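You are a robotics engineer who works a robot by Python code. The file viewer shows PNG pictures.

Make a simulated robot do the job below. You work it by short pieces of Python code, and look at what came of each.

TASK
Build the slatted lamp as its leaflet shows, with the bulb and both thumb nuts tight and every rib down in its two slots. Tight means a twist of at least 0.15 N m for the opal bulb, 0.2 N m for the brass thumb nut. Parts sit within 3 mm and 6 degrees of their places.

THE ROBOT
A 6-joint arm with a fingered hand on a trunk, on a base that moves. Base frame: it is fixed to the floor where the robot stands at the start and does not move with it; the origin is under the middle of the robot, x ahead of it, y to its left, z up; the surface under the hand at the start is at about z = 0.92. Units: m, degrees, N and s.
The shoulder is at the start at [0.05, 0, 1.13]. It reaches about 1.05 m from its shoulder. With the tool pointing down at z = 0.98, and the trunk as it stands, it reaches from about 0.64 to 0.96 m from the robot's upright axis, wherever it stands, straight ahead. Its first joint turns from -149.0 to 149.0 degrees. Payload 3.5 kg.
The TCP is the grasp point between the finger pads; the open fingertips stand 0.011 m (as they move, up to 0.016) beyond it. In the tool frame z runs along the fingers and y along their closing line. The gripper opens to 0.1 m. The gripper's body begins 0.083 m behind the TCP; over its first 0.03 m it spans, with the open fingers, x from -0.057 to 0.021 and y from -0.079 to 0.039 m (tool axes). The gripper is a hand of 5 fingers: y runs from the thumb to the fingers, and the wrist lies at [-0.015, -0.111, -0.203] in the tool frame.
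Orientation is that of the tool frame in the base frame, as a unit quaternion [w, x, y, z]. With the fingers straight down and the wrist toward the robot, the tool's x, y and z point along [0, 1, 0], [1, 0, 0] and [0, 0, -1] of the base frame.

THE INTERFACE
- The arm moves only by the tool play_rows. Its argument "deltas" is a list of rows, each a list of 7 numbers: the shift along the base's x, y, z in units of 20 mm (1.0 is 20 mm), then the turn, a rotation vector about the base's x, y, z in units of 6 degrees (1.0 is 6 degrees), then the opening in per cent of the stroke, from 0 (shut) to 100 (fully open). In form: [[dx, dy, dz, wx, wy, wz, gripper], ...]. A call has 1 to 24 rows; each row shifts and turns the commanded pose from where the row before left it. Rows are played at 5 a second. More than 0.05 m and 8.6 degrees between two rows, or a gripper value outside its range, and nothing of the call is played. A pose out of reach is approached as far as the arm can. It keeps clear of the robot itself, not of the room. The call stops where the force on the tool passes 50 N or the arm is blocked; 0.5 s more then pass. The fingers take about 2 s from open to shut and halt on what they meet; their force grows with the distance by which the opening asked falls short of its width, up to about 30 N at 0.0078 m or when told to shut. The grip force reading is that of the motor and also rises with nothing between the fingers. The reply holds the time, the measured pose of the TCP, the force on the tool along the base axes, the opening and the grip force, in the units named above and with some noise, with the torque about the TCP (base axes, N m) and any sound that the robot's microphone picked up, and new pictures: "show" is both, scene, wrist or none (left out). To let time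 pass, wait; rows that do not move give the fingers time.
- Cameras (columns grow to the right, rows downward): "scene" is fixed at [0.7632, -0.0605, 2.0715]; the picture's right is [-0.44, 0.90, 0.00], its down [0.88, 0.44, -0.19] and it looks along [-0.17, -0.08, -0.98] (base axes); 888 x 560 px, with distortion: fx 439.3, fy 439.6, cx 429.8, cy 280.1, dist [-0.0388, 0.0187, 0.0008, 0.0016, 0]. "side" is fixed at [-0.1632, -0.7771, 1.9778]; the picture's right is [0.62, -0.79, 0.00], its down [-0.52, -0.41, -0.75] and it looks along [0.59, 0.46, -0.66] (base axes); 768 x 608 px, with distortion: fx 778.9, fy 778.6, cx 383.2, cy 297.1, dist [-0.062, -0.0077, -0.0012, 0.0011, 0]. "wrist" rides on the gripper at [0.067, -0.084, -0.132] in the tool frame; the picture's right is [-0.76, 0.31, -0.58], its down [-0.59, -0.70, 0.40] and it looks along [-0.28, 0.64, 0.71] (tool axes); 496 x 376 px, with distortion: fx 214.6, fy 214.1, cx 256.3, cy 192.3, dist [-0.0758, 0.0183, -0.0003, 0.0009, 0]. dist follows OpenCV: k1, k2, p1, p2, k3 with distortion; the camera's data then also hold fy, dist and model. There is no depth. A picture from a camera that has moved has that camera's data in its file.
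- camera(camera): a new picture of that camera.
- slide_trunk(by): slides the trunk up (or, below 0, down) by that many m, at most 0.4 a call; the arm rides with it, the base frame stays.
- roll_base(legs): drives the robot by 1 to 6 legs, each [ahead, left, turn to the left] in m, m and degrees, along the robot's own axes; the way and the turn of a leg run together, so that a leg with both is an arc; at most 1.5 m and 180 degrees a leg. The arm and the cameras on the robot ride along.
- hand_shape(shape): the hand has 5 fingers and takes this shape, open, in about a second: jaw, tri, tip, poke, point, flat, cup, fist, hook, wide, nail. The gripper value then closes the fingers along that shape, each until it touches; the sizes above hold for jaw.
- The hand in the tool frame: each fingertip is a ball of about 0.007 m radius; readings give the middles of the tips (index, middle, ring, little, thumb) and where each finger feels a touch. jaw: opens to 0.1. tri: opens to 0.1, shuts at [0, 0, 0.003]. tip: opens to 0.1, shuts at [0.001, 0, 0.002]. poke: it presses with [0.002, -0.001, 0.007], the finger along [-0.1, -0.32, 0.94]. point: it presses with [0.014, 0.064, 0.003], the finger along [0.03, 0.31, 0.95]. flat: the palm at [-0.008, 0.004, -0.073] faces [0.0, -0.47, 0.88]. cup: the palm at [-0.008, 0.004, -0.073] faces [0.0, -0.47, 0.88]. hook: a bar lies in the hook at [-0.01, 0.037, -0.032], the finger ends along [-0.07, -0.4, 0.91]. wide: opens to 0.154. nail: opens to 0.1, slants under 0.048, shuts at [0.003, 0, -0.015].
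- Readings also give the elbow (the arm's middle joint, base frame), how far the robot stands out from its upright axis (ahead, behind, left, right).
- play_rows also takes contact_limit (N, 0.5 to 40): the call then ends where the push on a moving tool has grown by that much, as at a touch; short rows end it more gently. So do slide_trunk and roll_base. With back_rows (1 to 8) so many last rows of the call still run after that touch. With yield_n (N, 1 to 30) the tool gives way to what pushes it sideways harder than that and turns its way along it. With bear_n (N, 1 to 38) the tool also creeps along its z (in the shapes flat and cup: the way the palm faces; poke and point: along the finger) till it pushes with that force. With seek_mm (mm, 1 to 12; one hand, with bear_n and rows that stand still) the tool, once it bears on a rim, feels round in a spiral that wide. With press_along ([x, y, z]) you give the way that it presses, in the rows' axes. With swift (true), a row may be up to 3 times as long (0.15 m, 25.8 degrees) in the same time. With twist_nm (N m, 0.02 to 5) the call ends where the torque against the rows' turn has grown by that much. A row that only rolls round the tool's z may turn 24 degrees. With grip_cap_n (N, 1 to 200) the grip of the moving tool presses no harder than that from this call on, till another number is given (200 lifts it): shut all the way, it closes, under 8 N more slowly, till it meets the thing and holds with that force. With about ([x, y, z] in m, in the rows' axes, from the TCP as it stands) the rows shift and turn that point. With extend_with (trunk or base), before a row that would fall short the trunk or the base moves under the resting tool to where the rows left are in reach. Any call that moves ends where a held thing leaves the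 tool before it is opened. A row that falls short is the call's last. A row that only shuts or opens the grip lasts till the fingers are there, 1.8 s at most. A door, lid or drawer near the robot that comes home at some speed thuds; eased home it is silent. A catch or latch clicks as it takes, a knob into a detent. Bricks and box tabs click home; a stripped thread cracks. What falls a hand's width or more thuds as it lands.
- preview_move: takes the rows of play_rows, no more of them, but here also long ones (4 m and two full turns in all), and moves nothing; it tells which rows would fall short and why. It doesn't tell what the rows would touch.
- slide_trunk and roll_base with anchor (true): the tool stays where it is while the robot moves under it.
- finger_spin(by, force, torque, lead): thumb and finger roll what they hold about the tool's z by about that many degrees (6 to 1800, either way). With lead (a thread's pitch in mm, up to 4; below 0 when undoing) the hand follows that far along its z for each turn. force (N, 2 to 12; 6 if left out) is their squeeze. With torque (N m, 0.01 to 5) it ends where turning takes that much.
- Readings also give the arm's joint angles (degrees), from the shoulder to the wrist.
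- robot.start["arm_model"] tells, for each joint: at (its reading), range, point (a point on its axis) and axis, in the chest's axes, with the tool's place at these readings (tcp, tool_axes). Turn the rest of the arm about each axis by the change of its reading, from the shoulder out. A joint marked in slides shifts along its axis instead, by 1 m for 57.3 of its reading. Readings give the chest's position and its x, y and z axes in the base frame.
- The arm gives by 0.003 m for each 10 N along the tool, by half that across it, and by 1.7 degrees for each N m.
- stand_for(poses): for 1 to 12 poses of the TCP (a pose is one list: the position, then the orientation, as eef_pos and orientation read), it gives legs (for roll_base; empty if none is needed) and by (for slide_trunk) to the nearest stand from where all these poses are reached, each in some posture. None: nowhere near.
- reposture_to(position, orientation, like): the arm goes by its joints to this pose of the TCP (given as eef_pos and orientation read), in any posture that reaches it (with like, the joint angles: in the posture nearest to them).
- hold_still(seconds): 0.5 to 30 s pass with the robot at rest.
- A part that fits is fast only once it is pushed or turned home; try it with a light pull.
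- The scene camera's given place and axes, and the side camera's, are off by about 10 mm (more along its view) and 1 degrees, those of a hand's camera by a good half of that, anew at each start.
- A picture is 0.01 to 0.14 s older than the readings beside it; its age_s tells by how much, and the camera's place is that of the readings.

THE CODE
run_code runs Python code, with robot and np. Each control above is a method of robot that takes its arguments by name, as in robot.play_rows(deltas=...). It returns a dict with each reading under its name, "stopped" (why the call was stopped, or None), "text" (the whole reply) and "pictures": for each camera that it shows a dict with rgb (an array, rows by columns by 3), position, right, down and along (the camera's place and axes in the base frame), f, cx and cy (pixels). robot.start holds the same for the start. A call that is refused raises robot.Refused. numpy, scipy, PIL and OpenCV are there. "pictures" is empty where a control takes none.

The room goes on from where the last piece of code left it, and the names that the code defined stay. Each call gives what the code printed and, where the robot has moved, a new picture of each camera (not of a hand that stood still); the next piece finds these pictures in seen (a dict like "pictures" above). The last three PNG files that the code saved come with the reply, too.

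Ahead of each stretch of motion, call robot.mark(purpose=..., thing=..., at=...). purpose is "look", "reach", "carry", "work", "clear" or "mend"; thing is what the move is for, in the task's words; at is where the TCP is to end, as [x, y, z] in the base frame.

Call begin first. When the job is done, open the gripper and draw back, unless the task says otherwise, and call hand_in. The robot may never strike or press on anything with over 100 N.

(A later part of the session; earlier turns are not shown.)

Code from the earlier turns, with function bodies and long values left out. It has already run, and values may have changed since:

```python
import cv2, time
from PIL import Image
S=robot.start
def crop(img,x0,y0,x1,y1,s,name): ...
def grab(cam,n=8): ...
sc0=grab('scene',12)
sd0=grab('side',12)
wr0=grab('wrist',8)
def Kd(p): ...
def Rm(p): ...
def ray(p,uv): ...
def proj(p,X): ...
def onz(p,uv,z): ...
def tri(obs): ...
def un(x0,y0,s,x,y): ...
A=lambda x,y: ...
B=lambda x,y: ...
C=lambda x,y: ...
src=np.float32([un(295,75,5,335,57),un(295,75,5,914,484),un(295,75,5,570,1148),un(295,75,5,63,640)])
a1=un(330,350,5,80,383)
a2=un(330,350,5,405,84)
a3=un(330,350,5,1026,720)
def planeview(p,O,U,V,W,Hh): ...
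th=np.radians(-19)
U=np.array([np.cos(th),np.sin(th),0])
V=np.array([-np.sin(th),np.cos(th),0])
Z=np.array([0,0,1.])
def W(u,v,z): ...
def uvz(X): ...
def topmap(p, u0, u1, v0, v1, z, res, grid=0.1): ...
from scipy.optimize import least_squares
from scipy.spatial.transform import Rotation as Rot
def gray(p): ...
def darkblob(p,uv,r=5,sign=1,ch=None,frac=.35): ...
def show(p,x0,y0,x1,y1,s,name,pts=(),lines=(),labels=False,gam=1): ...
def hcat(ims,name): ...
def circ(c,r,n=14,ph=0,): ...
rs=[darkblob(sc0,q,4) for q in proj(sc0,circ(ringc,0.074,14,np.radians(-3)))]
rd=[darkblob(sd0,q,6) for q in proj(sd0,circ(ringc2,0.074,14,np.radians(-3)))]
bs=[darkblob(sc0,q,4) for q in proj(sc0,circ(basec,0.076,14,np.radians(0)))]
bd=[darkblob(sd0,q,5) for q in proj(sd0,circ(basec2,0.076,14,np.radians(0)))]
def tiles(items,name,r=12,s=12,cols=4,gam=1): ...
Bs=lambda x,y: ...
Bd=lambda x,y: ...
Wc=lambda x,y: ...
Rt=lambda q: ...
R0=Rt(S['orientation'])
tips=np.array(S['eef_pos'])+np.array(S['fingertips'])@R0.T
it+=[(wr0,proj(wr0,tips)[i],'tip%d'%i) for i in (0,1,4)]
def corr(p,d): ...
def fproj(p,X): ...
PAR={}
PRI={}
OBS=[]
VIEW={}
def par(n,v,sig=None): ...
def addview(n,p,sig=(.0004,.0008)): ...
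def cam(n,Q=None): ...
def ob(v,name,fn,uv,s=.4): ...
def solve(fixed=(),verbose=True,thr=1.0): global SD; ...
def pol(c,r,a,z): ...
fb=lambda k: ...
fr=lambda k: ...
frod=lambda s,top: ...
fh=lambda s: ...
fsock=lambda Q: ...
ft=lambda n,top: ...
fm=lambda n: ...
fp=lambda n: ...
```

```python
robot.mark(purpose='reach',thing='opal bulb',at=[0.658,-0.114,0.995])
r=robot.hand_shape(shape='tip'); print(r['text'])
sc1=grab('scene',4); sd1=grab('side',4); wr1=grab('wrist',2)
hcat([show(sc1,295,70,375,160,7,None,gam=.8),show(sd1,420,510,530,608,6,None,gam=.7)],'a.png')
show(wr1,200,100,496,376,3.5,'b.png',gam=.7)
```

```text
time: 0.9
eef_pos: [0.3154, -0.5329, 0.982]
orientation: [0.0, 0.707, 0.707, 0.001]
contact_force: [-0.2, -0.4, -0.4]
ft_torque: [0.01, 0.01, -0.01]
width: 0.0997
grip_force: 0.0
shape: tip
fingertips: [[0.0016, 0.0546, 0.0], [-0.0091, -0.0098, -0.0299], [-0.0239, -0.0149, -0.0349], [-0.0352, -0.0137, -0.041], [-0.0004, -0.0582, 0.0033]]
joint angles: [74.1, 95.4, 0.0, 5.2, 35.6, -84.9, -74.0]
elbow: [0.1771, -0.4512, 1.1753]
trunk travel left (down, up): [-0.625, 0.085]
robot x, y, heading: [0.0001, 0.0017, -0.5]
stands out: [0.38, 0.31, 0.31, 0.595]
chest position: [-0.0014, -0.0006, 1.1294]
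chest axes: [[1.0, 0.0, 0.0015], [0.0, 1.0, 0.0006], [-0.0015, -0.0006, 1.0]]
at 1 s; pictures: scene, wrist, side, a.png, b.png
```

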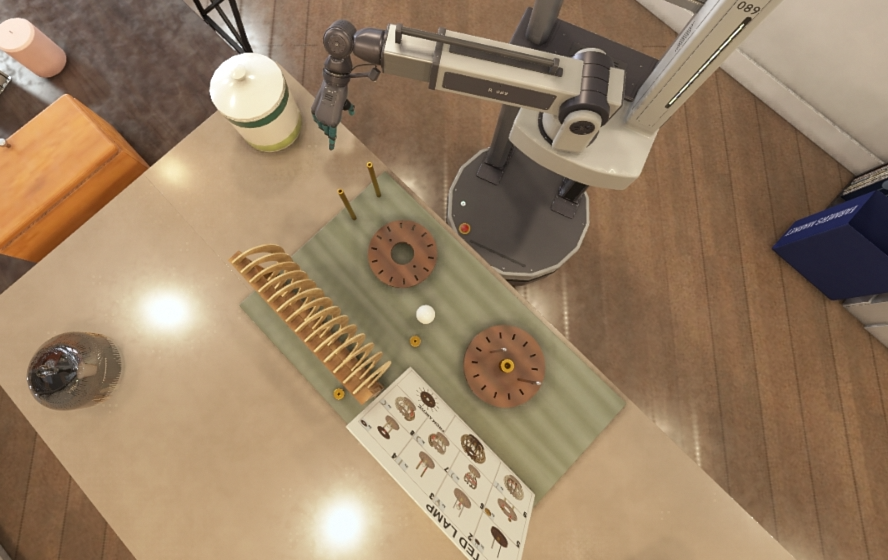

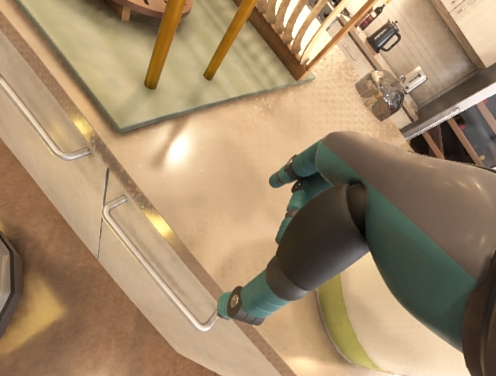

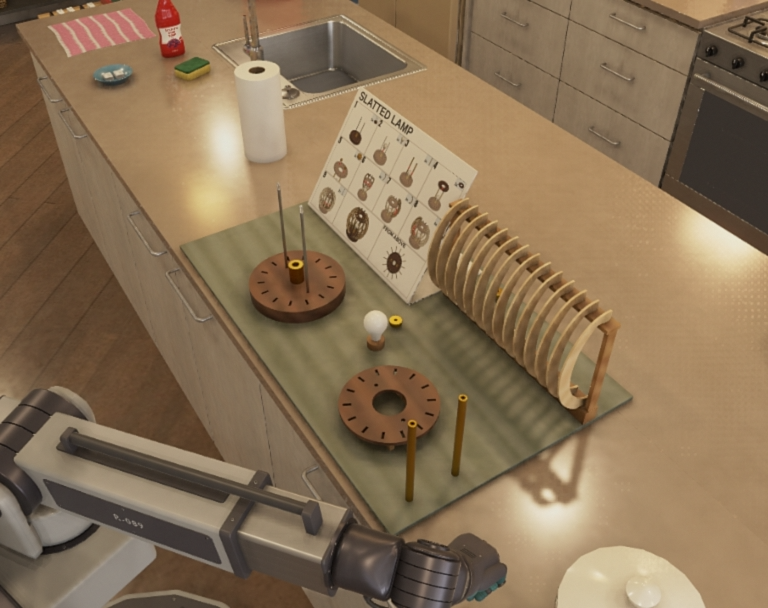

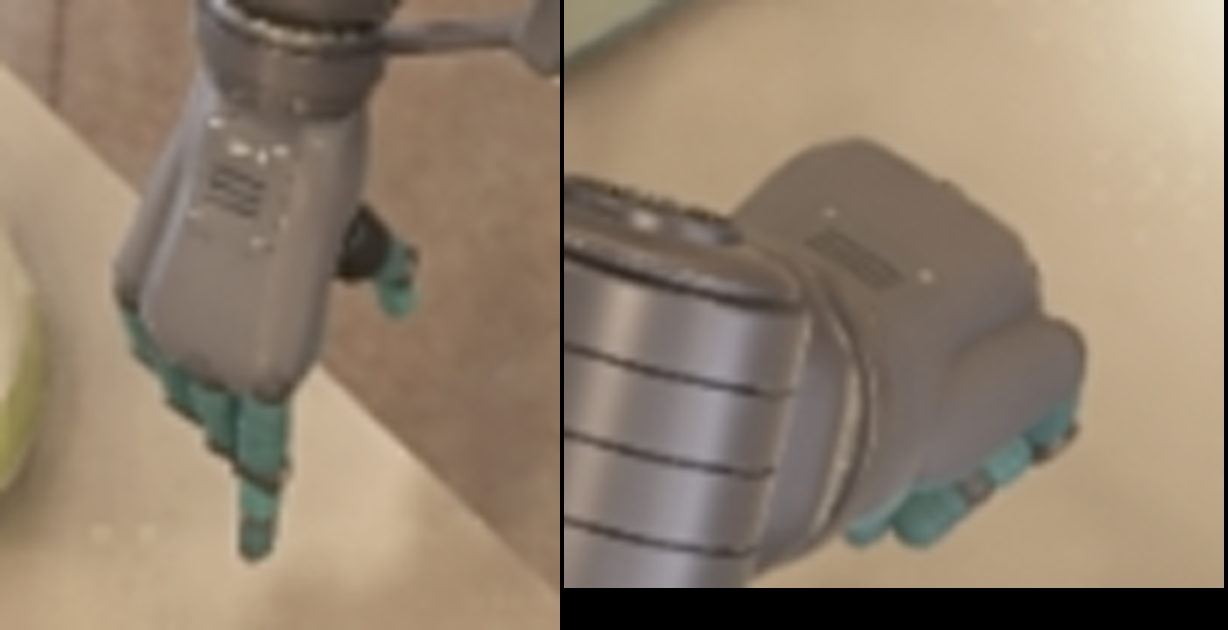

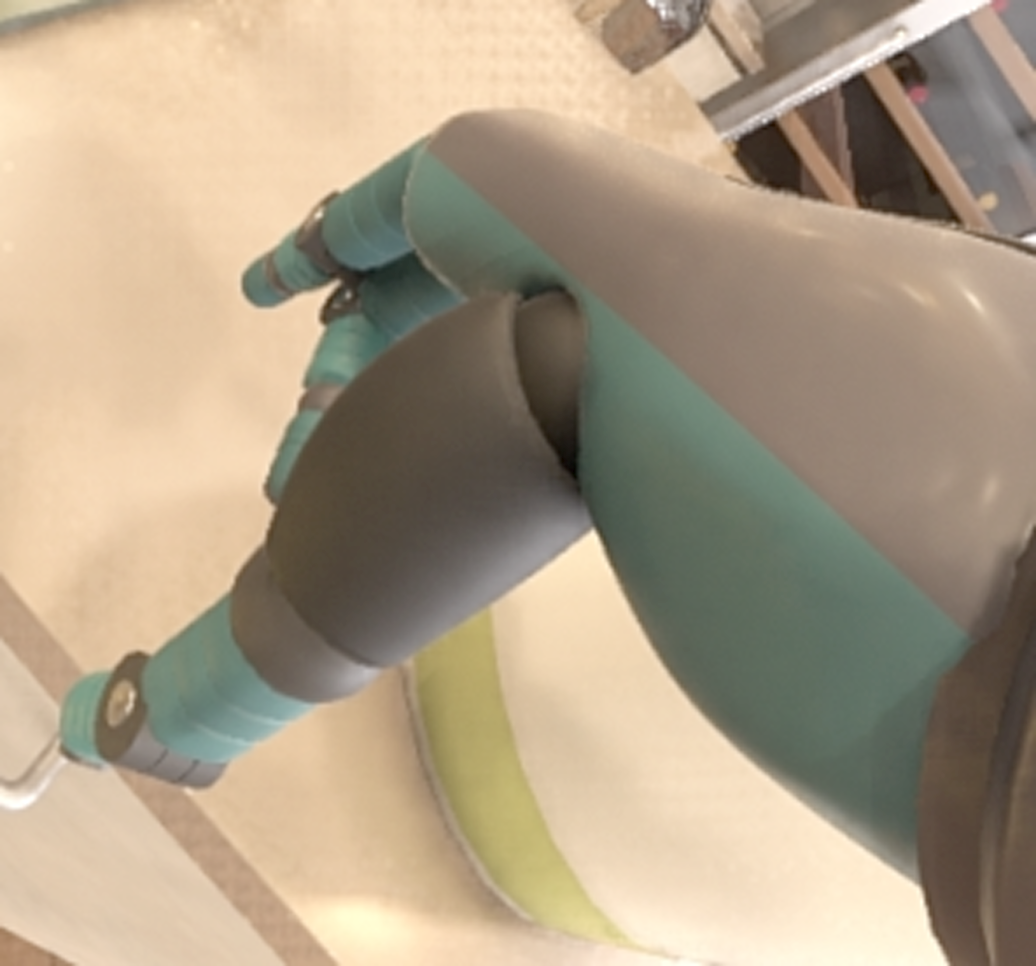

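```python
from scipy.interpolate import PchipInterpolator, CubicSpline
from scipy.spatial.transform import Slerp
AM=S['arm_model']; JAX=np.array(AM['axis']); JPT=np.array(AM['point']); JAT=np.array(AM['at']); JR=np.array(AM['range'])
def fk(q):
    R=np.eye(3); t=np.zeros(3)
    for i in range(7):
        if i==2: continue
        d=np.radians(q[i]-JAT[i]); a=JAX[i]/np.linalg.norm(JAX[i])
        if AM['slides'][i]: t=t+R@(a*d)
        else:
            Ri=Rot.from_rotvec(a*d).as_matrix(); t=t+R@(JPT[i]-Ri@JPT[i]); R=R@Ri
    return R@np.array(AM['tcp'])+t, R@np.array(AM['tool_axes']).T
def ik(p,R,q0,chest):
    c,Rc=chest; pl=Rc.T@(p-c); Rl=Rc.T@R; ii=[0,1,3,4,5,6]
    def f(x):
        q=np.zeros(7); q[ii]=x; a,b=fk(q); return np.r_[(a-pl)*5,Rot.from_matrix(b@Rl.T).as_rotvec()]
    s=least_squares(f,np.array(q0)[ii],method='lm'); q=np.zeros(7); q[ii]=s.x; return q
def ori(psi,al=0,ro=0):
    psi,al=np.radians([psi,al]); f=np.cos(psi)*U+np.sin(psi)*V; y=f*np.cos(al)+Z*np.sin(al); z=f*np.sin(al)-Z*np.cos(al)
    return Rot.from_rotvec(f*np.radians(ro)).as_matrix()@np.array([np.cross(y,z),y,z]).T
def unori(R):
    x,y,z=R.T; f=np.cross(x,Z); f/=np.linalg.norm(f)
    return np.degrees([np.arctan2(f@V,f@U),np.arctan2(z@f,y@f),np.arcsin(x@Z)])
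ST={}; LOG=[]
def upd(r,quiet=False):
    ST['r']=r; ST['p']=np.array(r['eef_pos']); ST['R']=Rt(r['orientation']); ST['q']=np.array(r['joint angles']); ST['chest']=(np.array(r['chest position']),np.array(r['chest axes']).T)
    LOG.append({k:v for k,v in r.items() if k!='pictures'})
    if not quiet:
        print('t',r['time'],'uvz',uvz(ST['p']),'ori',np.round(unori(ST['R']),2),'F',uvz(r['contact_force']).round(1),'T',uvz(r['ft_torque']).round(2),'w',r['width'],'gf',r['grip_force'],'q',r['joint angles'],'STOP:' if r['stopped'] else '',r['stopped'] or '')
        known=('time','eef_pos','orientation','contact_force','ft_torque','width','grip_force','shape','fingertips','joint angles','elbow','trunk travel','robot x','stands out','chest')
        for l in r['text'].split('\n'):
            if not l.startswith(known): print('  >',l)
    return r
upd(r); ST['g']=100; ST['cp']=ST['p'].copy(); ST['cR']=ST['R'].copy()
def plan(wps,vmax=.046,wmax=8.0,ease=True,nmin=1,start=None):
    # wps: (uvz, (psi,al,ro), grip); smooth path through them
    p0,R0_,g0=start or (ST['cp'],ST['cR'],ST['g'])
    o0=unori(R0_); K=[np.r_[uvz(p0),o0,g0]]
    for p,o,g in wps:
        o=np.r_[o,0,0][:3]; K.append(np.r_[p,o,g])
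    K=np.array(K,float); K[0,3]+=360*np.round((K[1,3]-K[0,3])/360)
    seg=[max(np.linalg.norm(b[:3]-a[:3])/vmax,np.linalg.norm(b[3:6]-a[3:6])/wmax,.05) for a,b in zip(K[:-1],K[1:])]
    t=np.r_[0,np.cumsum(seg)]; sp=PchipInterpolator(t,K) if len(K)>2 else (lambda s:K[0]+np.outer(np.atleast_1d(s)/t[-1],K[1]-K[0]))
    ts=np.linspace(0,t[-1],400); X=sp(ts); Rs=Rot.from_matrix([ori(*x[3:6]) for x in X])
    c=np.r_[0,np.cumsum(np.maximum(np.maximum(np.linalg.norm(np.diff(X[:,:3],axis=0),axis=1)/vmax,np.degrees((Rs[1:]*Rs[:-1].inv()).magnitude())/wmax),1e-6))]
    n=max(int(np.ceil(c[-1]+(1.0 if ease and c[-1]>1.5 else 0))),nmin)
    w=np.ones(n)
    if ease and n>=3: w[0]=.6; w[-1]=.4
    s=np.interp(np.cumsum(w)/w.sum()*c[-1],c,ts); X=sp(s)
    return [(W(*x[:3]),ori(*x[3:6]),float(np.clip(x[6],0,100))) for x in X]
def torows(path,p=None,R=None):
    p=ST['cp'] if p is None else p; R=ST['cR'] if R is None else R; rows=[]
    for a,b,g in path:
        rows.append([*((a-p)/.02).tolist(),*(np.degrees(Rot.from_matrix(b@R.T).as_rotvec())/6).tolist(),g]); p,R=a,b
    return rows
WR=np.array([-.015,-.111,-.203]); CAMP=np.array([.067,-.084,-.132])
def check(path,chest=None,q=None,pr=True):
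    q=ST['q'] if q is None else q; ok=True; out=[]
    for p,R,g in path:
        q=ik(p,R,q,chest or ST['chest']); m=min(np.min((q-JR[:,0])[[0,1,4,5,6]]),np.min((JR[:,1]-q)[[0,1,4,5,6]])); good=m>0 and 0<q[3]<19; ok&=good; out.append(q)
        if pr: print(uvz(p).round(3),unori(R).round(0),'wrist',uvz(p+R@WR).round(3),q[[0,1,3,4,5,6]].round(1),'' if good else 'BAD')
    return ok,np.array(out)
def play(path,quiet=False,**kw):
    for i in range(0,len(path),24):
        part=path[i:i+24]; r=robot.play_rows(deltas=torows(part),**kw); upd(r,quiet and not r['stopped']); ST['g']=part[-1][2]
        if r['stopped'] or any(k in kw for k in('bear_n','yield_n')): ST['cp']=ST['p'].copy(); ST['cR']=ST['R'].copy(); 
        else: ST['cp'],ST['cR']=part[-1][0].copy(),part[-1][1].copy()
        if r['stopped']: break
    if not quiet: print('   err mm',(uvz(ST['p']-part[-1][0])*1e3).round(1))
    return r
pth=plan([((.50,-.385,1.13),(22,0),90),((.60,-.22,1.19),(36,10),80),((.625,.045,1.115),(52,30),66)])
check(pth+plan([((.659,.107,.992),(52,30),66)],start=pth[-1]))
print(robot.preview_move(deltas=torows(pth))['text'])
```

```text
t 0.9 uvz [ 0.4717 -0.4012  0.982 ] ori [19.    0.08  0.08] F [-0.1 -0.4 -0.4] T [ 0.01  0.01 -0.01] w 0.0997 gf 0.0 q [74.1, 95.4, 0.0, 5.2, 35.6, -84.9, -74.0]  
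[ 0.473 -0.401  1.009] [19.  0.  0.] wrist [ 0.373 -0.452  1.212] [ 74.2  98.2   5.5  35.5 -87.3 -72.4] 
[ 0.479 -0.398  1.055] [20.  0.  0.] wrist [ 0.379 -0.45   1.258] [ 73.6 102.6   6.1  35.4 -90.8 -69.9] 
[ 0.488 -0.393  1.099] [21.  0.  0.] wrist [ 0.39  -0.446  1.302] [ 72.5 106.7   6.9  35.5 -94.1 -67.5] 
[ 0.506 -0.38   1.139] [23.  0.  0.] wrist [ 0.409 -0.436  1.341] [ 70.4 110.1   7.8  35.8 -96.8 -65.5] 
[ 0.532 -0.349  1.16 ] [26.  2. -0.] wrist [ 0.433 -0.413  1.359] [ 67.1 111.7   8.1  37.3 -97.2 -64.1] 
[ 0.557 -0.313  1.174] [29.  4.  0.] wrist [ 0.455 -0.386  1.369] [ 63.7 112.7   8.1  39.2 -96.8 -63. ] 
[ 0.58  -0.275  1.184] [32.  6.  0.] wrist [ 0.475 -0.357  1.373] [ 60.2 113.2   7.9  41.4 -95.9 -62.1] 
[ 0.597 -0.233  1.19 ] [35.  9.  0.] wrist [ 0.489 -0.326  1.372] [ 56.8 113.4   7.4  43.8 -94.6 -61.6] 
[ 0.606 -0.188  1.189] [38. 12.  0.] wrist [ 0.496 -0.293  1.364] [ 53.6 113.3   6.5  46.4 -93.1 -61.6] 
[ 0.612 -0.143  1.184] [41. 15.  0.] wrist [ 0.501 -0.26   1.35 ] [ 50.4 112.5   5.5  49.1 -90.9 -61.9] 
[ 0.617 -0.098  1.175] [44. 19.  0.] wrist [ 0.506 -0.227  1.331] [ 47.  111.2   4.4  51.8 -88.2 -62.6] 
[ 0.621 -0.054  1.161] [47. 22.  0.] wrist [ 0.509 -0.195  1.308] [ 43.6 109.3   3.3  54.6 -84.9 -63.8] 
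[ 0.624 -0.012  1.144] [49. 25.  0.] wrist [ 0.512 -0.163  1.28 ] [ 40.2 106.8   2.3  57.5 -81.2 -65.7] 
[0.625 0.029 1.124] [51. 29.  0.] wrist [ 0.515 -0.132  1.249] [ 36.7 103.6   1.4  60.7 -77.2 -68.4] 
[0.625 0.045 1.115] [52. 30. -0.] wrist [ 0.515 -0.12   1.235] [ 35.3 102.2   1.1  62.  -75.5 -69.7] 
[0.63  0.054 1.097] [52. 30. -0.] wrist [ 0.52  -0.111  1.217] [ 34.1 100.1   1.   62.2 -73.5 -71.1] 
[0.639 0.07  1.066] [52. 30. -0.] wrist [ 0.529 -0.095  1.186] [ 32.1  96.5   1.   62.6 -70.  -73.4] 
[0.647 0.085 1.035] [52. 30. -0.] wrist [ 0.537 -0.08   1.155] [ 30.1  92.9   1.1  63.4 -66.7 -75.9] 
[0.656 0.101 1.004] [52. 30. -0.] wrist [ 0.546 -0.064  1.125] [ 28.2  89.4   1.4  64.4 -63.4 -78.5] 
[0.659 0.107 0.992] [52. 30. -0.] wrist [ 0.549 -0.058  1.112] [ 27.5  88.    1.6  64.9 -62.1 -79.5] 
would fall short: row 1, 2, 3, 4, 5, 6, 7, 8, 9, 10, 14, 15 (row 1: the arm would meet the robot's body; short by 0.003 m and 0.0 degrees; another posture of the arm reaches the last pose; with extend_with the robot looks for a place from which the rows are in reach)
fingertips at the last pose, as now bent (base frame): [[0.646, -0.133, 1.142], [0.592, -0.18, 1.136], [0.594, -0.197, 1.138], [0.598, -0.207, 1.144], [0.566, -0.186, 1.083]]
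at 1 s; pictures: scene, wrist, side
```

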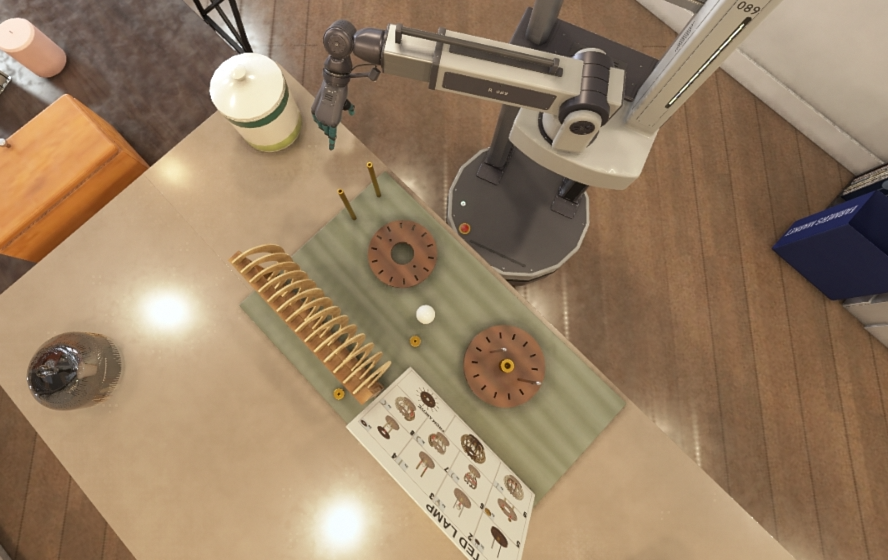

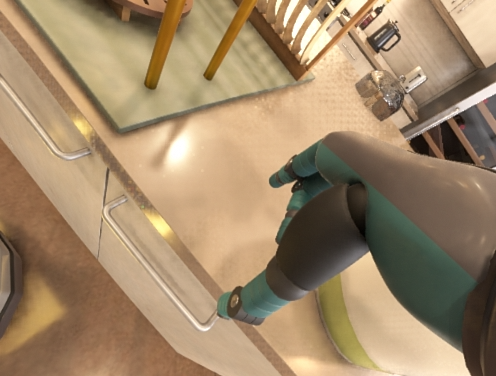

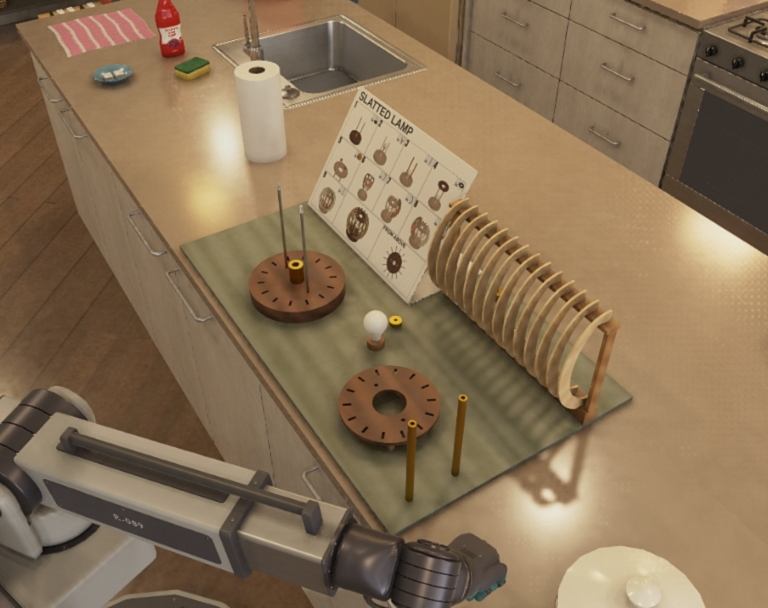

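```python
def prev1(p,R):
    rows=torows([(p,R,ST['g'])]); return robot.preview_move(deltas=rows)['text'].split('\n')[0]
def fkw(q,chest=None):
    c,Rc=chest or ST['chest']; a,b=fk(q); return c+Rc@a,Rc@b
t=time.time()
for j1 in (74,45,15,-15):
    for j2 in (92,98,105,115,125):
        for sl in (2,10):
            p,R=fkw([j1,j2,0,sl,35,-85,-74]); print(j1,j2,sl,prev1(p,R)[:260])
print(time.time()-t)
```

```text
74 92 2 every row is in reach
74 92 10 every row is in reach
74 98 2 every row is in reach
74 98 10 every row is in reach
74 105 2 every row is in reach
74 105 10 every row is in reach
74 115 2 every row is in reach
74 115 10 every row is in reach
74 125 2 every row is in reach
74 125 10 every row is in reach
45 92 2 every row is in reach
45 92 10 every row is in reach
45 98 2 every row is in reach
45 98 10 every row is in reach
45 105 2 every row is in reach
45 105 10 every row is in reach
45 115 2 every row is in reach
45 115 10 every row is in reach
45 125 2 every row is in reach
45 125 10 every row is in reach
15 92 2 would fall short: row 1 (row 1: the arm would meet the robot's body; short by 0.462 m and 48.0 degrees; another posture of the arm reaches the last pose; with extend_with the robot looks for a place from which the rows are in reach)
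15 92 10 every row is in reach
15 98 2 would fall short: row 1 (row 1: the arm would meet the robot's body; short by 0.462 m and 47.0 degrees; another posture of the arm reaches the last pose; with extend_with the robot looks for a place from which the rows are in reach)
15 98 10 every row is in reach
15 105 2 would fall short: row 1 (row 1: the arm would meet the robot's body; short by 0.472 m and 49.0 degrees; another posture of the arm reaches the last pose; with extend_with the robot looks for a place from which the rows are in reach)
15 105 10 every row is in reach
15 115 2 would fall short: row 1 (row 1: the arm would meet the robot's body; short by 0.503 m and 52.0 degrees; another posture of the arm reaches the last pose; with extend_with the robot looks for a place from which the rows are in reach)
15 115 10 would fall short: row 1 (row 1: the arm would meet the robot's body; short by 0.477 m and 45.0 degrees; another posture of the arm reaches the last pose; with extend_with the robot looks for a place from which the rows are in reach)
15 125 2 would fall short: row 1 (row 1: the arm would meet the robot's body; short by 0.543 m and 56.0 degrees; another posture of the arm reaches the last pose; with extend_with the robot looks for a place from which the rows are in reach)
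15 125 10 would fall short: row 1 (row 1: the arm would meet the robot's body; short by 0.599 m and 55.0 degrees; another posture of the arm reaches the last pose; with extend_with the robot looks for a place from which the rows are in reach)
-15 92 2 would fall short: row 1 (row 1: the arm would meet the robot's body; short by 0.748 m and 84.0 degrees; another posture of the arm reaches the last pose; with extend_with the robot looks for a place from which the rows are in reach)
-15 92 10 would fall short: row 1 (row 1: the arm would meet the robot's body; short by 0.795 m and 80.0 degrees; another posture of the arm reaches the last pose; with extend_with the robot looks for a place from which the rows are in reach)
-15 98 2 would fall short: row 1 (row 1: the arm would meet the robot's body; short by 0.756 m and 84.0 degrees; another posture of the arm reaches the last pose; with extend_with the robot looks for a place from which the rows are in reach)
-15 98 10 would fall short: row 1 (row 1: the arm would meet the robot's body; short by 0.813 m and 81.0 degrees; another posture of the arm reaches the last pose; with extend_with the robot looks for a place from which the rows are in reach)
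-15 105 2 would fall short: row 1 (row 1: the arm would meet the robot's body; short by 0.767 m and 84.0 degrees; another posture of the arm reaches the last pose; with extend_with the robot looks for a place from which the rows are in reach)
-15 105 10 would fall short: row 1 (row 1: the arm would meet the robot's body; short by 0.833 m and 83.0 degrees; another posture of the arm reaches the last pose; with extend_with the robot looks for a place from which the rows are in reach)
-15 115 2 would fall short: row 1 (row 1: the arm would meet the robot's body; short by 0.786 m and 85.0 degrees; another posture of the arm reaches the last pose; with extend_with the robot looks for a place from which the rows are in reach)
-15 115 10 would fall short: row 1 (row 1: the arm would meet the robot's body; short by 0.863 m and 85.0 degrees; another posture of the arm reaches the last pose; with extend_with the robot looks for a place from which the rows are in reach)
-15 125 2 would fall short: row 1 (row 1: the arm would meet the robot's body; short by 0.808 m and 87.0 degrees; another posture of the arm reaches the last pose; with extend_with the robot looks for a place from which the rows are in reach)
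-15 125 10 would fall short: row 1 (row 1: the arm would meet the robot's body; short by 0.891 m and 88.0 degrees; another posture of the arm reaches the last pose; with extend_with the robot looks for a place from which the rows are in reach)
11.812839984893799
at 1 s; pictures: scene, wrist, side
```

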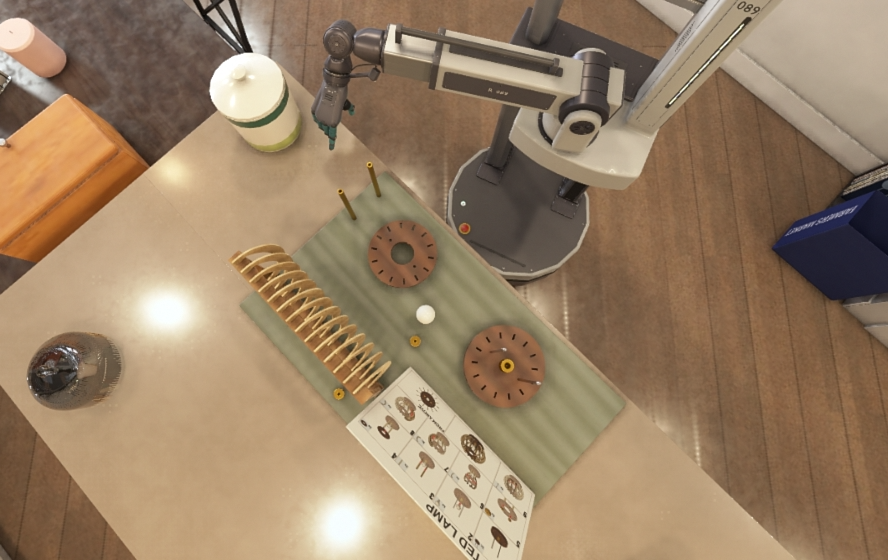

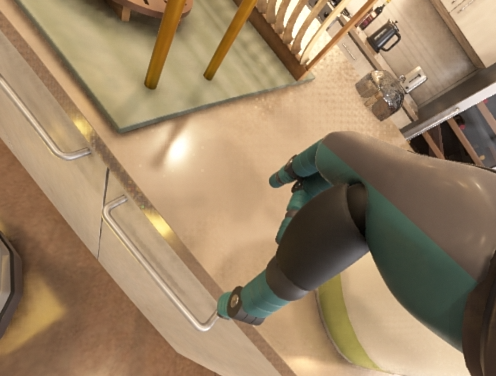

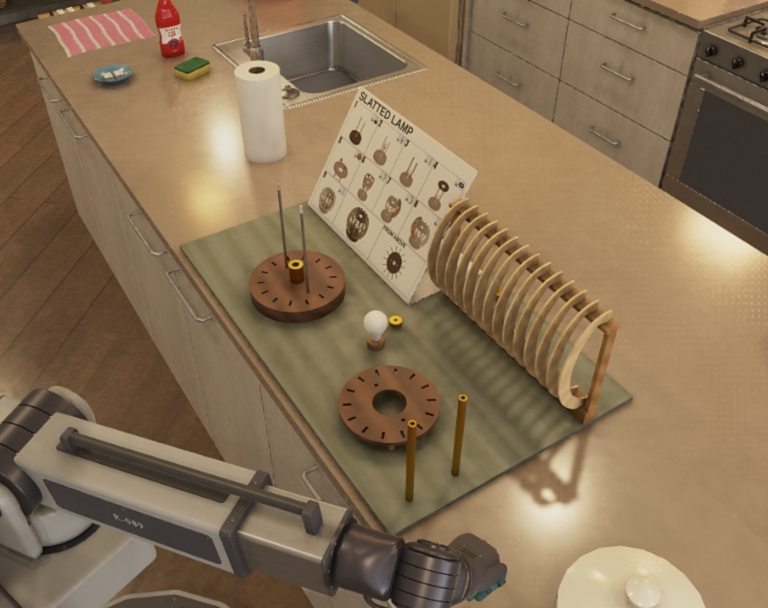

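```python
import re
def prevq(qs):
    path=[(*fkw(q),ST['g']) for q in qs]; tx=robot.preview_move(deltas=torows(path))['text'].split('\n')[0]
    if tx.startswith('every'): return [],tx
    m=re.match(r'would fall short: row ([\d, ]+)',tx); return [int(a) for a in m.group(1).replace(' ','').split(',') if a],tx
q0=ST['q'].copy()
for j7 in (-74,-110,-150,-40,0,40,80,120):
    qa=np.array([74,100,0,9,35,-70,j7],float)
    qs=[q0+(qa-q0)*s for s in np.linspace(0,1,9)[1:]]+[np.r_[qa[:5],j6,j7] for j6 in np.arange(-73,-116,-3)]
    bad,tx=prevq(qs); print(j7,[(b,round(qs[b-1][5])) for b in bad],tx[tx.find('('):][:90])
for j1,j2 in ((74,95),(40,95),(20,95),(0,95),(-20,95),(20,110),(20,125)):
    qa=np.array([j1,j2,0,9,35,-70,-74],float)
    qs=[q0+(qa-q0)*s for s in np.linspace(0,1,13)[1:]]+[np.r_[qa[:3],sl,qa[4:]] for sl in (7,6,5,4,3,2,1.5,1,.5,.1)]
    bad,tx=prevq(qs); print(j1,j2,[(b,round(qs[b-1][3],1)) for b in bad],tx[tx.find('('):][:90])
```

```text
-74 [(14, -88), (15, -91), (16, -94), (17, -97), (18, -100), (19, -103), (20, -106), (21, -109), (22, -112), (23, -115)] (row 14: the arm would meet the robot's body; short by 0.004 m and 1.0 degrees; no clear p
-110 [(22, -112), (23, -115)] (row 22: the arm would meet the robot's body; short by 0.006 m and 1.0 degrees; the last p
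-150 [] h
-40 [] h
0 [] h
40 [] h
80 [] h
120 [] h
74 95 [] h
40 95 [] h
20 95 [] h
0 95 [] h
-20 95 [] h
20 110 [] h
20 125 [] h
at 1 s; pictures: scene, wrist, side
```

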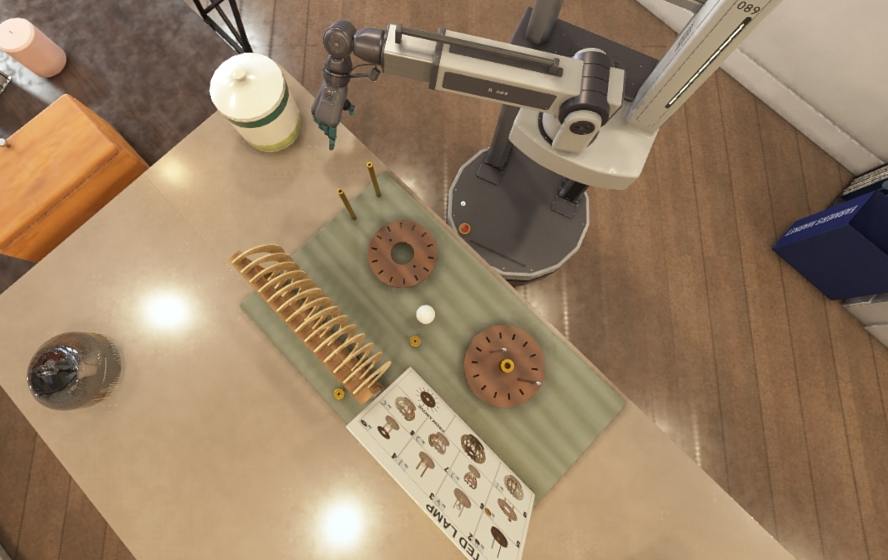

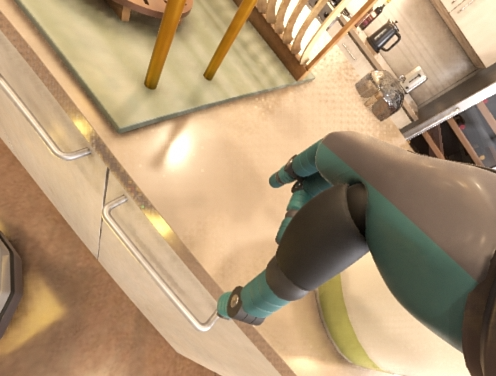

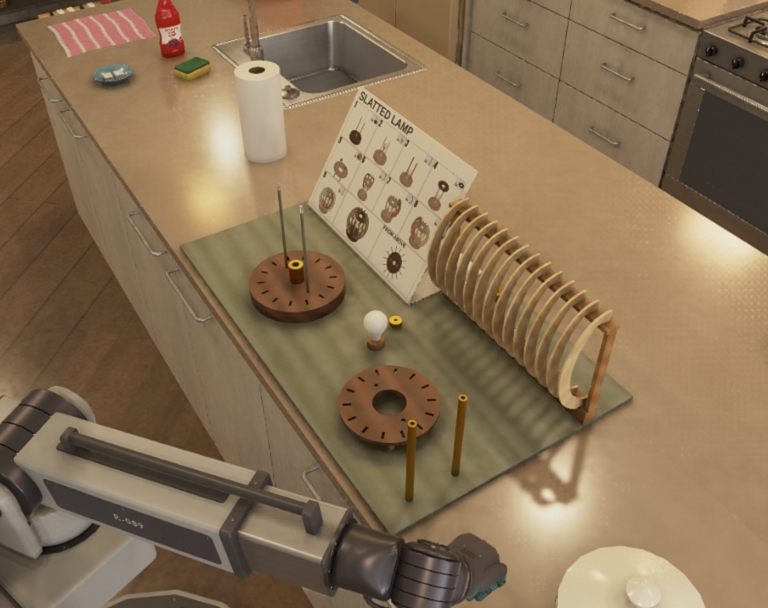

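```python
LIM={}
for j5 in (35,0,60):
  out=[]
  for j7 in (-120,-110,-100,-90,-80,-70,-60,-52,-46,-40):
    qa=np.array([74,100,0,9,j5,-62,j7],float)
    qs=[q0+(qa-q0)*s for s in np.linspace(0,1,6)[1:]]+[np.r_[qa[:5],j6,j7] for j6 in np.arange(-67,-116,-2.7)]
    bad,tx=prevq(qs); LIM[j5,j7]=qs[bad[0]-1][5] if bad else -116; out.append((j7,round(LIM[j5,j7]),len(bad)))
  print(j5,out)
```

```text
35 [(-120, -116, 0), (-110, -113, 2), (-100, -102, 6), (-90, -94, 9), (-80, -91, 10), (-70, -89, 11), (-60, -97, 8), (-52, -105, 5), (-46, -116, 1), (-40, -116, 0)]
0 [(-120, -116, 0), (-110, -116, 1), (-100, -97, 8), (-90, -94, 9), (-80, -91, 10), (-70, -91, 10), (-60, -94, 9), (-52, -99, 7), (-46, -110, 3), (-40, -116, 0)]
60 [(-120, -116, 0), (-110, -116, 0), (-100, -102, 6), (-90, -91, 10), (-80, -89, 11), (-70, -91, 10), (-60, -97, 8), (-52, -102, 6), (-46, -110, 3), (-40, -116, 0)]
at 1 s; pictures: scene, wrist, side
```

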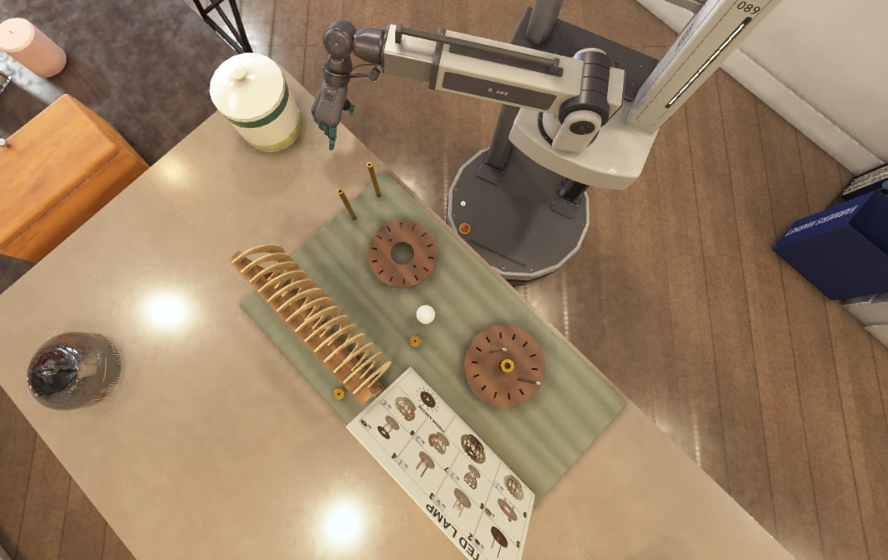

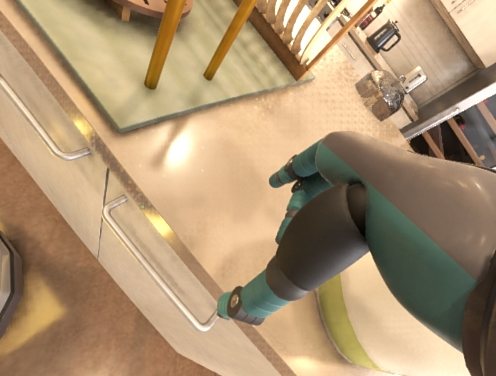

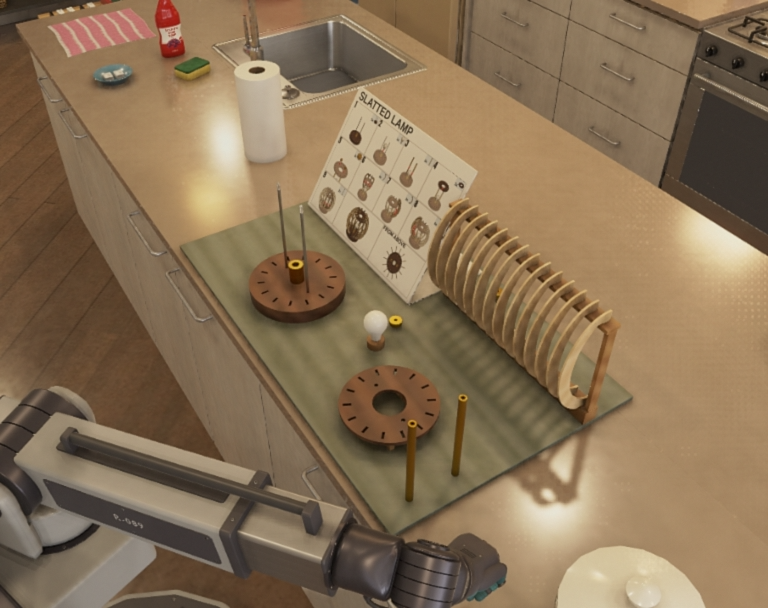

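```python
def margin(q):
    m=min(np.min((q-JR[:,0])[[0,1,4,5,6]]),np.min((JR[:,1]-q)[[0,1,4,5,6]]),q[3]*5,(19-q[3])*5)
    j6,j7=(q[5],q[6]) if q[5]<0 else (-q[5],q[6]-180)
    j7=(j7+76+180)%360-180
    return min(m,j6+85+19*(j7/30)**2)
def check(path,chest=None,q=None,pr=True):
    q=ST['q'] if q is None else q; ms=[]; out=[]
    for p,R,g in path:
        q=ik(p,R,q,chest or ST['chest']); m=margin(q); ms.append(m); out.append(q)
        if pr: print(uvz(p).round(3),unori(R).round(0),'wrist',uvz(p+R@WR).round(3),q[[0,1,3,4,5,6]].round(1),'m %.0f'%m,'' if m>0 else 'BAD')
    return min(ms),np.array(out)
ch=(ST['chest'][0]+[0,0,.08],ST['chest'][1])
check([(W(.70,.017,1.37)-ori(a)@WR,ori(a),0) for a in range(130,-131,-15)],ch);
```

```text
[0.617 0.092 1.167] [130.   0.   0.] wrist [0.7   0.017 1.37 ] [  19.   103.8   11.    34.  -124.5 -115.5] m -9 BAD
[0.639 0.111 1.167] [115.   0.   0.] wrist [0.7   0.017 1.37 ] [  19.   103.8   11.    37.3 -115.9 -101.8] m -17 BAD
[0.666 0.124 1.167] [100.   0.   0.] wrist [0.7   0.017 1.37 ] [  19.   103.8   11.    38.3 -107.   -89.4] m -18 BAD
[0.695 0.129 1.167] [85.  0.  0.] wrist [0.7   0.017 1.37 ] [ 19.  103.8  11.   37.2 -98.  -77.7] m -13 BAD
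[0.724 0.126 1.167] [70.  0.  0.] wrist [0.7   0.017 1.37 ] [ 19.  103.8  11.   34.4 -89.4 -65.8] m -2 BAD
[0.751 0.117 1.167] [55.  0.  0.] wrist [0.7   0.017 1.37 ] [ 19.  103.8  11.   29.9 -81.7 -53.5] m 14 
[0.775 0.1   1.167] [40.  0.  0.] wrist [0.7   0.017 1.37 ] [ 19.  103.8  11.   23.6 -75.1 -40.2] m 34 
[0.794 0.078 1.167] [25.  0.  0.] wrist [0.7   0.017 1.37 ] [ 19.  103.8  11.   15.7 -70.2 -25.8] m 34 
[0.807 0.051 1.167] [10.  0.  0.] wrist [0.7   0.017 1.37 ] [ 19.  103.8  11.    6.5 -67.4 -10.5] m 34 
[0.812 0.022 1.167] [-5.  0.  0.] wrist [0.7   0.017 1.37 ] [ 19.  103.8  11.   -3.3 -67.    5.3] m 34 
[ 0.809 -0.007  1.167] [-20.   0.   0.] wrist [0.7   0.017 1.37 ] [ 18.9 103.8  11.  -12.8 -69.   20.9] m 34 
[ 0.8   -0.034  1.167] [-35.   0.   0.] wrist [0.7   0.017 1.37 ] [ 18.9 103.8  11.  -21.2 -73.3  35.6] m 34 
[ 0.783 -0.058  1.167] [-50.   0.   0.] wrist [0.7   0.017 1.37 ] [ 18.9 103.8  11.  -28.  -79.4  49.3] m 34 
[ 0.761 -0.077  1.167] [-65.   0.   0.] wrist [0.7   0.017 1.37 ] [ 18.9 103.8  11.  -33.1 -86.8  61.9] m 28 
[ 0.734 -0.09   1.167] [-80.   0.   0.] wrist [0.7   0.017 1.37 ] [ 18.9 103.8  11.  -36.5 -95.2  73.8] m 20 
[ 0.705 -0.095  1.167] [-95.   0.   0.] wrist [0.7   0.017 1.37 ] [  18.9  103.8   11.   -38.2 -104.    85.6] m 11 
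[ 0.676 -0.092  1.167] [-110.    0.    0.] wrist [0.7   0.017 1.37 ] [  18.9  103.8   11.   -37.9 -113.    97.7] m 2 
[ 0.649 -0.083  1.167] [-125.    0.    0.] wrist [0.7   0.017 1.37 ] [  18.9  103.8   11.   -35.4 -121.8  110.8] m -7 BAD
at 1 s; pictures: none, as the robot has not moved
```

```python
robot.mark(purpose='reach',thing='opal bulb',at=W(.625,.045,1.10).tolist())
upd(robot.slide_trunk(by=0.08)); ST['cp']=ST['p'].copy(); ST['cR']=ST['R'].copy()
pth=plan([((.515,-.37,1.15),(18,10),90),((.61,-.20,1.19),(32,20),80),((.63,.05,1.09),(52,30),66)])
m,_=check(pth+plan([((.659,.107,.992),(52,30),66)],start=pth[-1]),pr=False); print(m)
tx=robot.preview_move(deltas=torows(pth))['text']; print(tx)
SN={}
def snap(n,k=3,cams=('scene','side','wrist')):
    SN[n]={c:grab(c,k) for c in cams}; SN[n]['r']=ST['r']; return SN[n]
if tx.startswith('every') and m>0:
    play(pth); s=snap('h1'); show(s['wrist'],0,0,496,376,2.6,'a.png')
```

```text
t 2.5 uvz [ 0.472  -0.3998  1.0616] ori [19.    0.08  0.08] F [-0.5  0.2  0.1] T [ 0.01  0.03 -0.02] w 0.0997 gf 0.1 q [74.1, 95.6, 0.0, 5.3, 35.5, -85.1, -73.9]  
-0.307307356799739
every row is in reach
fingertips at the last pose, as now bent (base frame): [[0.652, -0.131, 1.117], [0.595, -0.18, 1.112], [0.597, -0.197, 1.117], [0.599, -0.206, 1.124], [0.572, -0.185, 1.058]]
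at 2 s; pictures: scene, wrist, side
```

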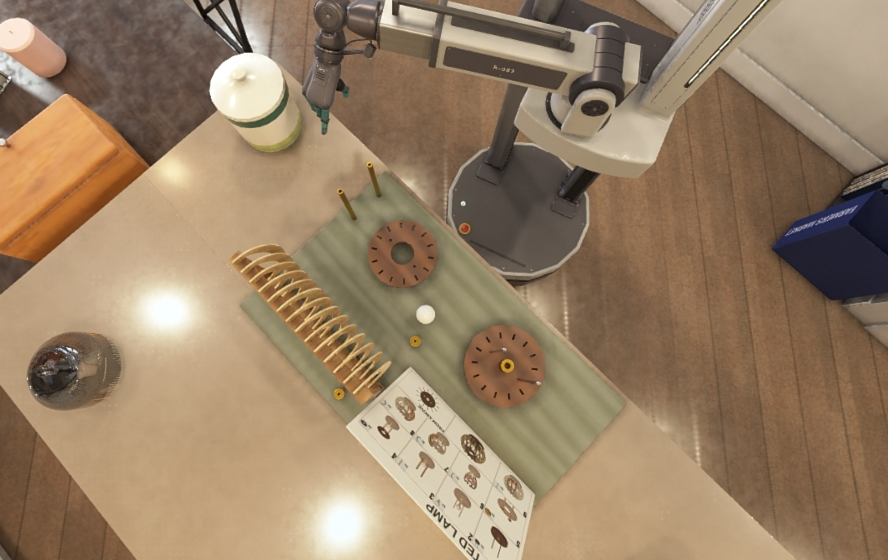

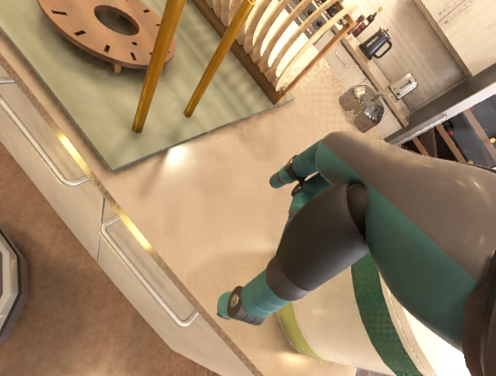

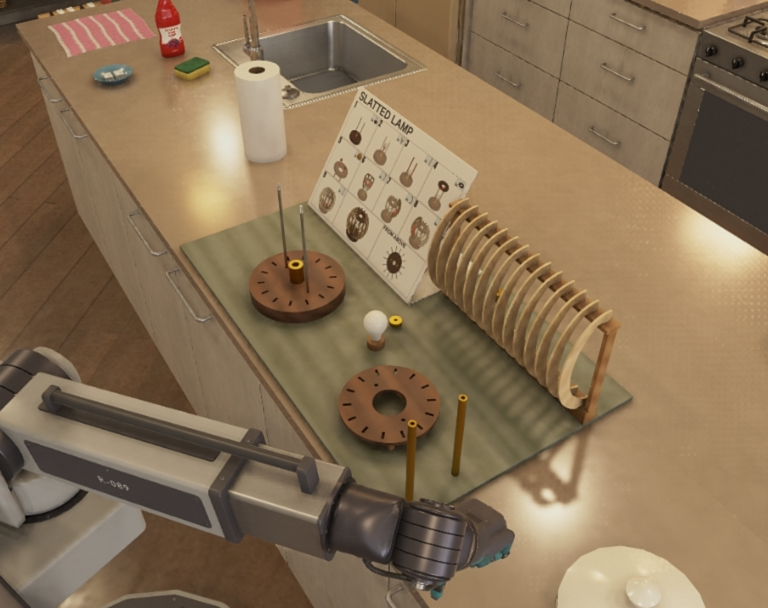

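```python
snap('h0')
play(pth); s=snap('h1'); show(s['wrist'],0,0,496,376,2.6,'a.png')
```

```text
t 6.3 uvz [0.6314 0.0491 1.0907] ori [51.98 29.98 -0.07] F [-0.2  0.7 -1. ] T [-0.01  0.02  0.  ] w 0.0584 gf 0.1 q [34.6, 90.3, 0.0, 0.7, 65.2, -69.4, -80.6]  
  > joints allow a turn about the tool's z of: [0.0, -90.0]
   err mm [ 1.4 -0.9  0.7]
at 8 s; pictures: scene, wrist, side, a.png
```

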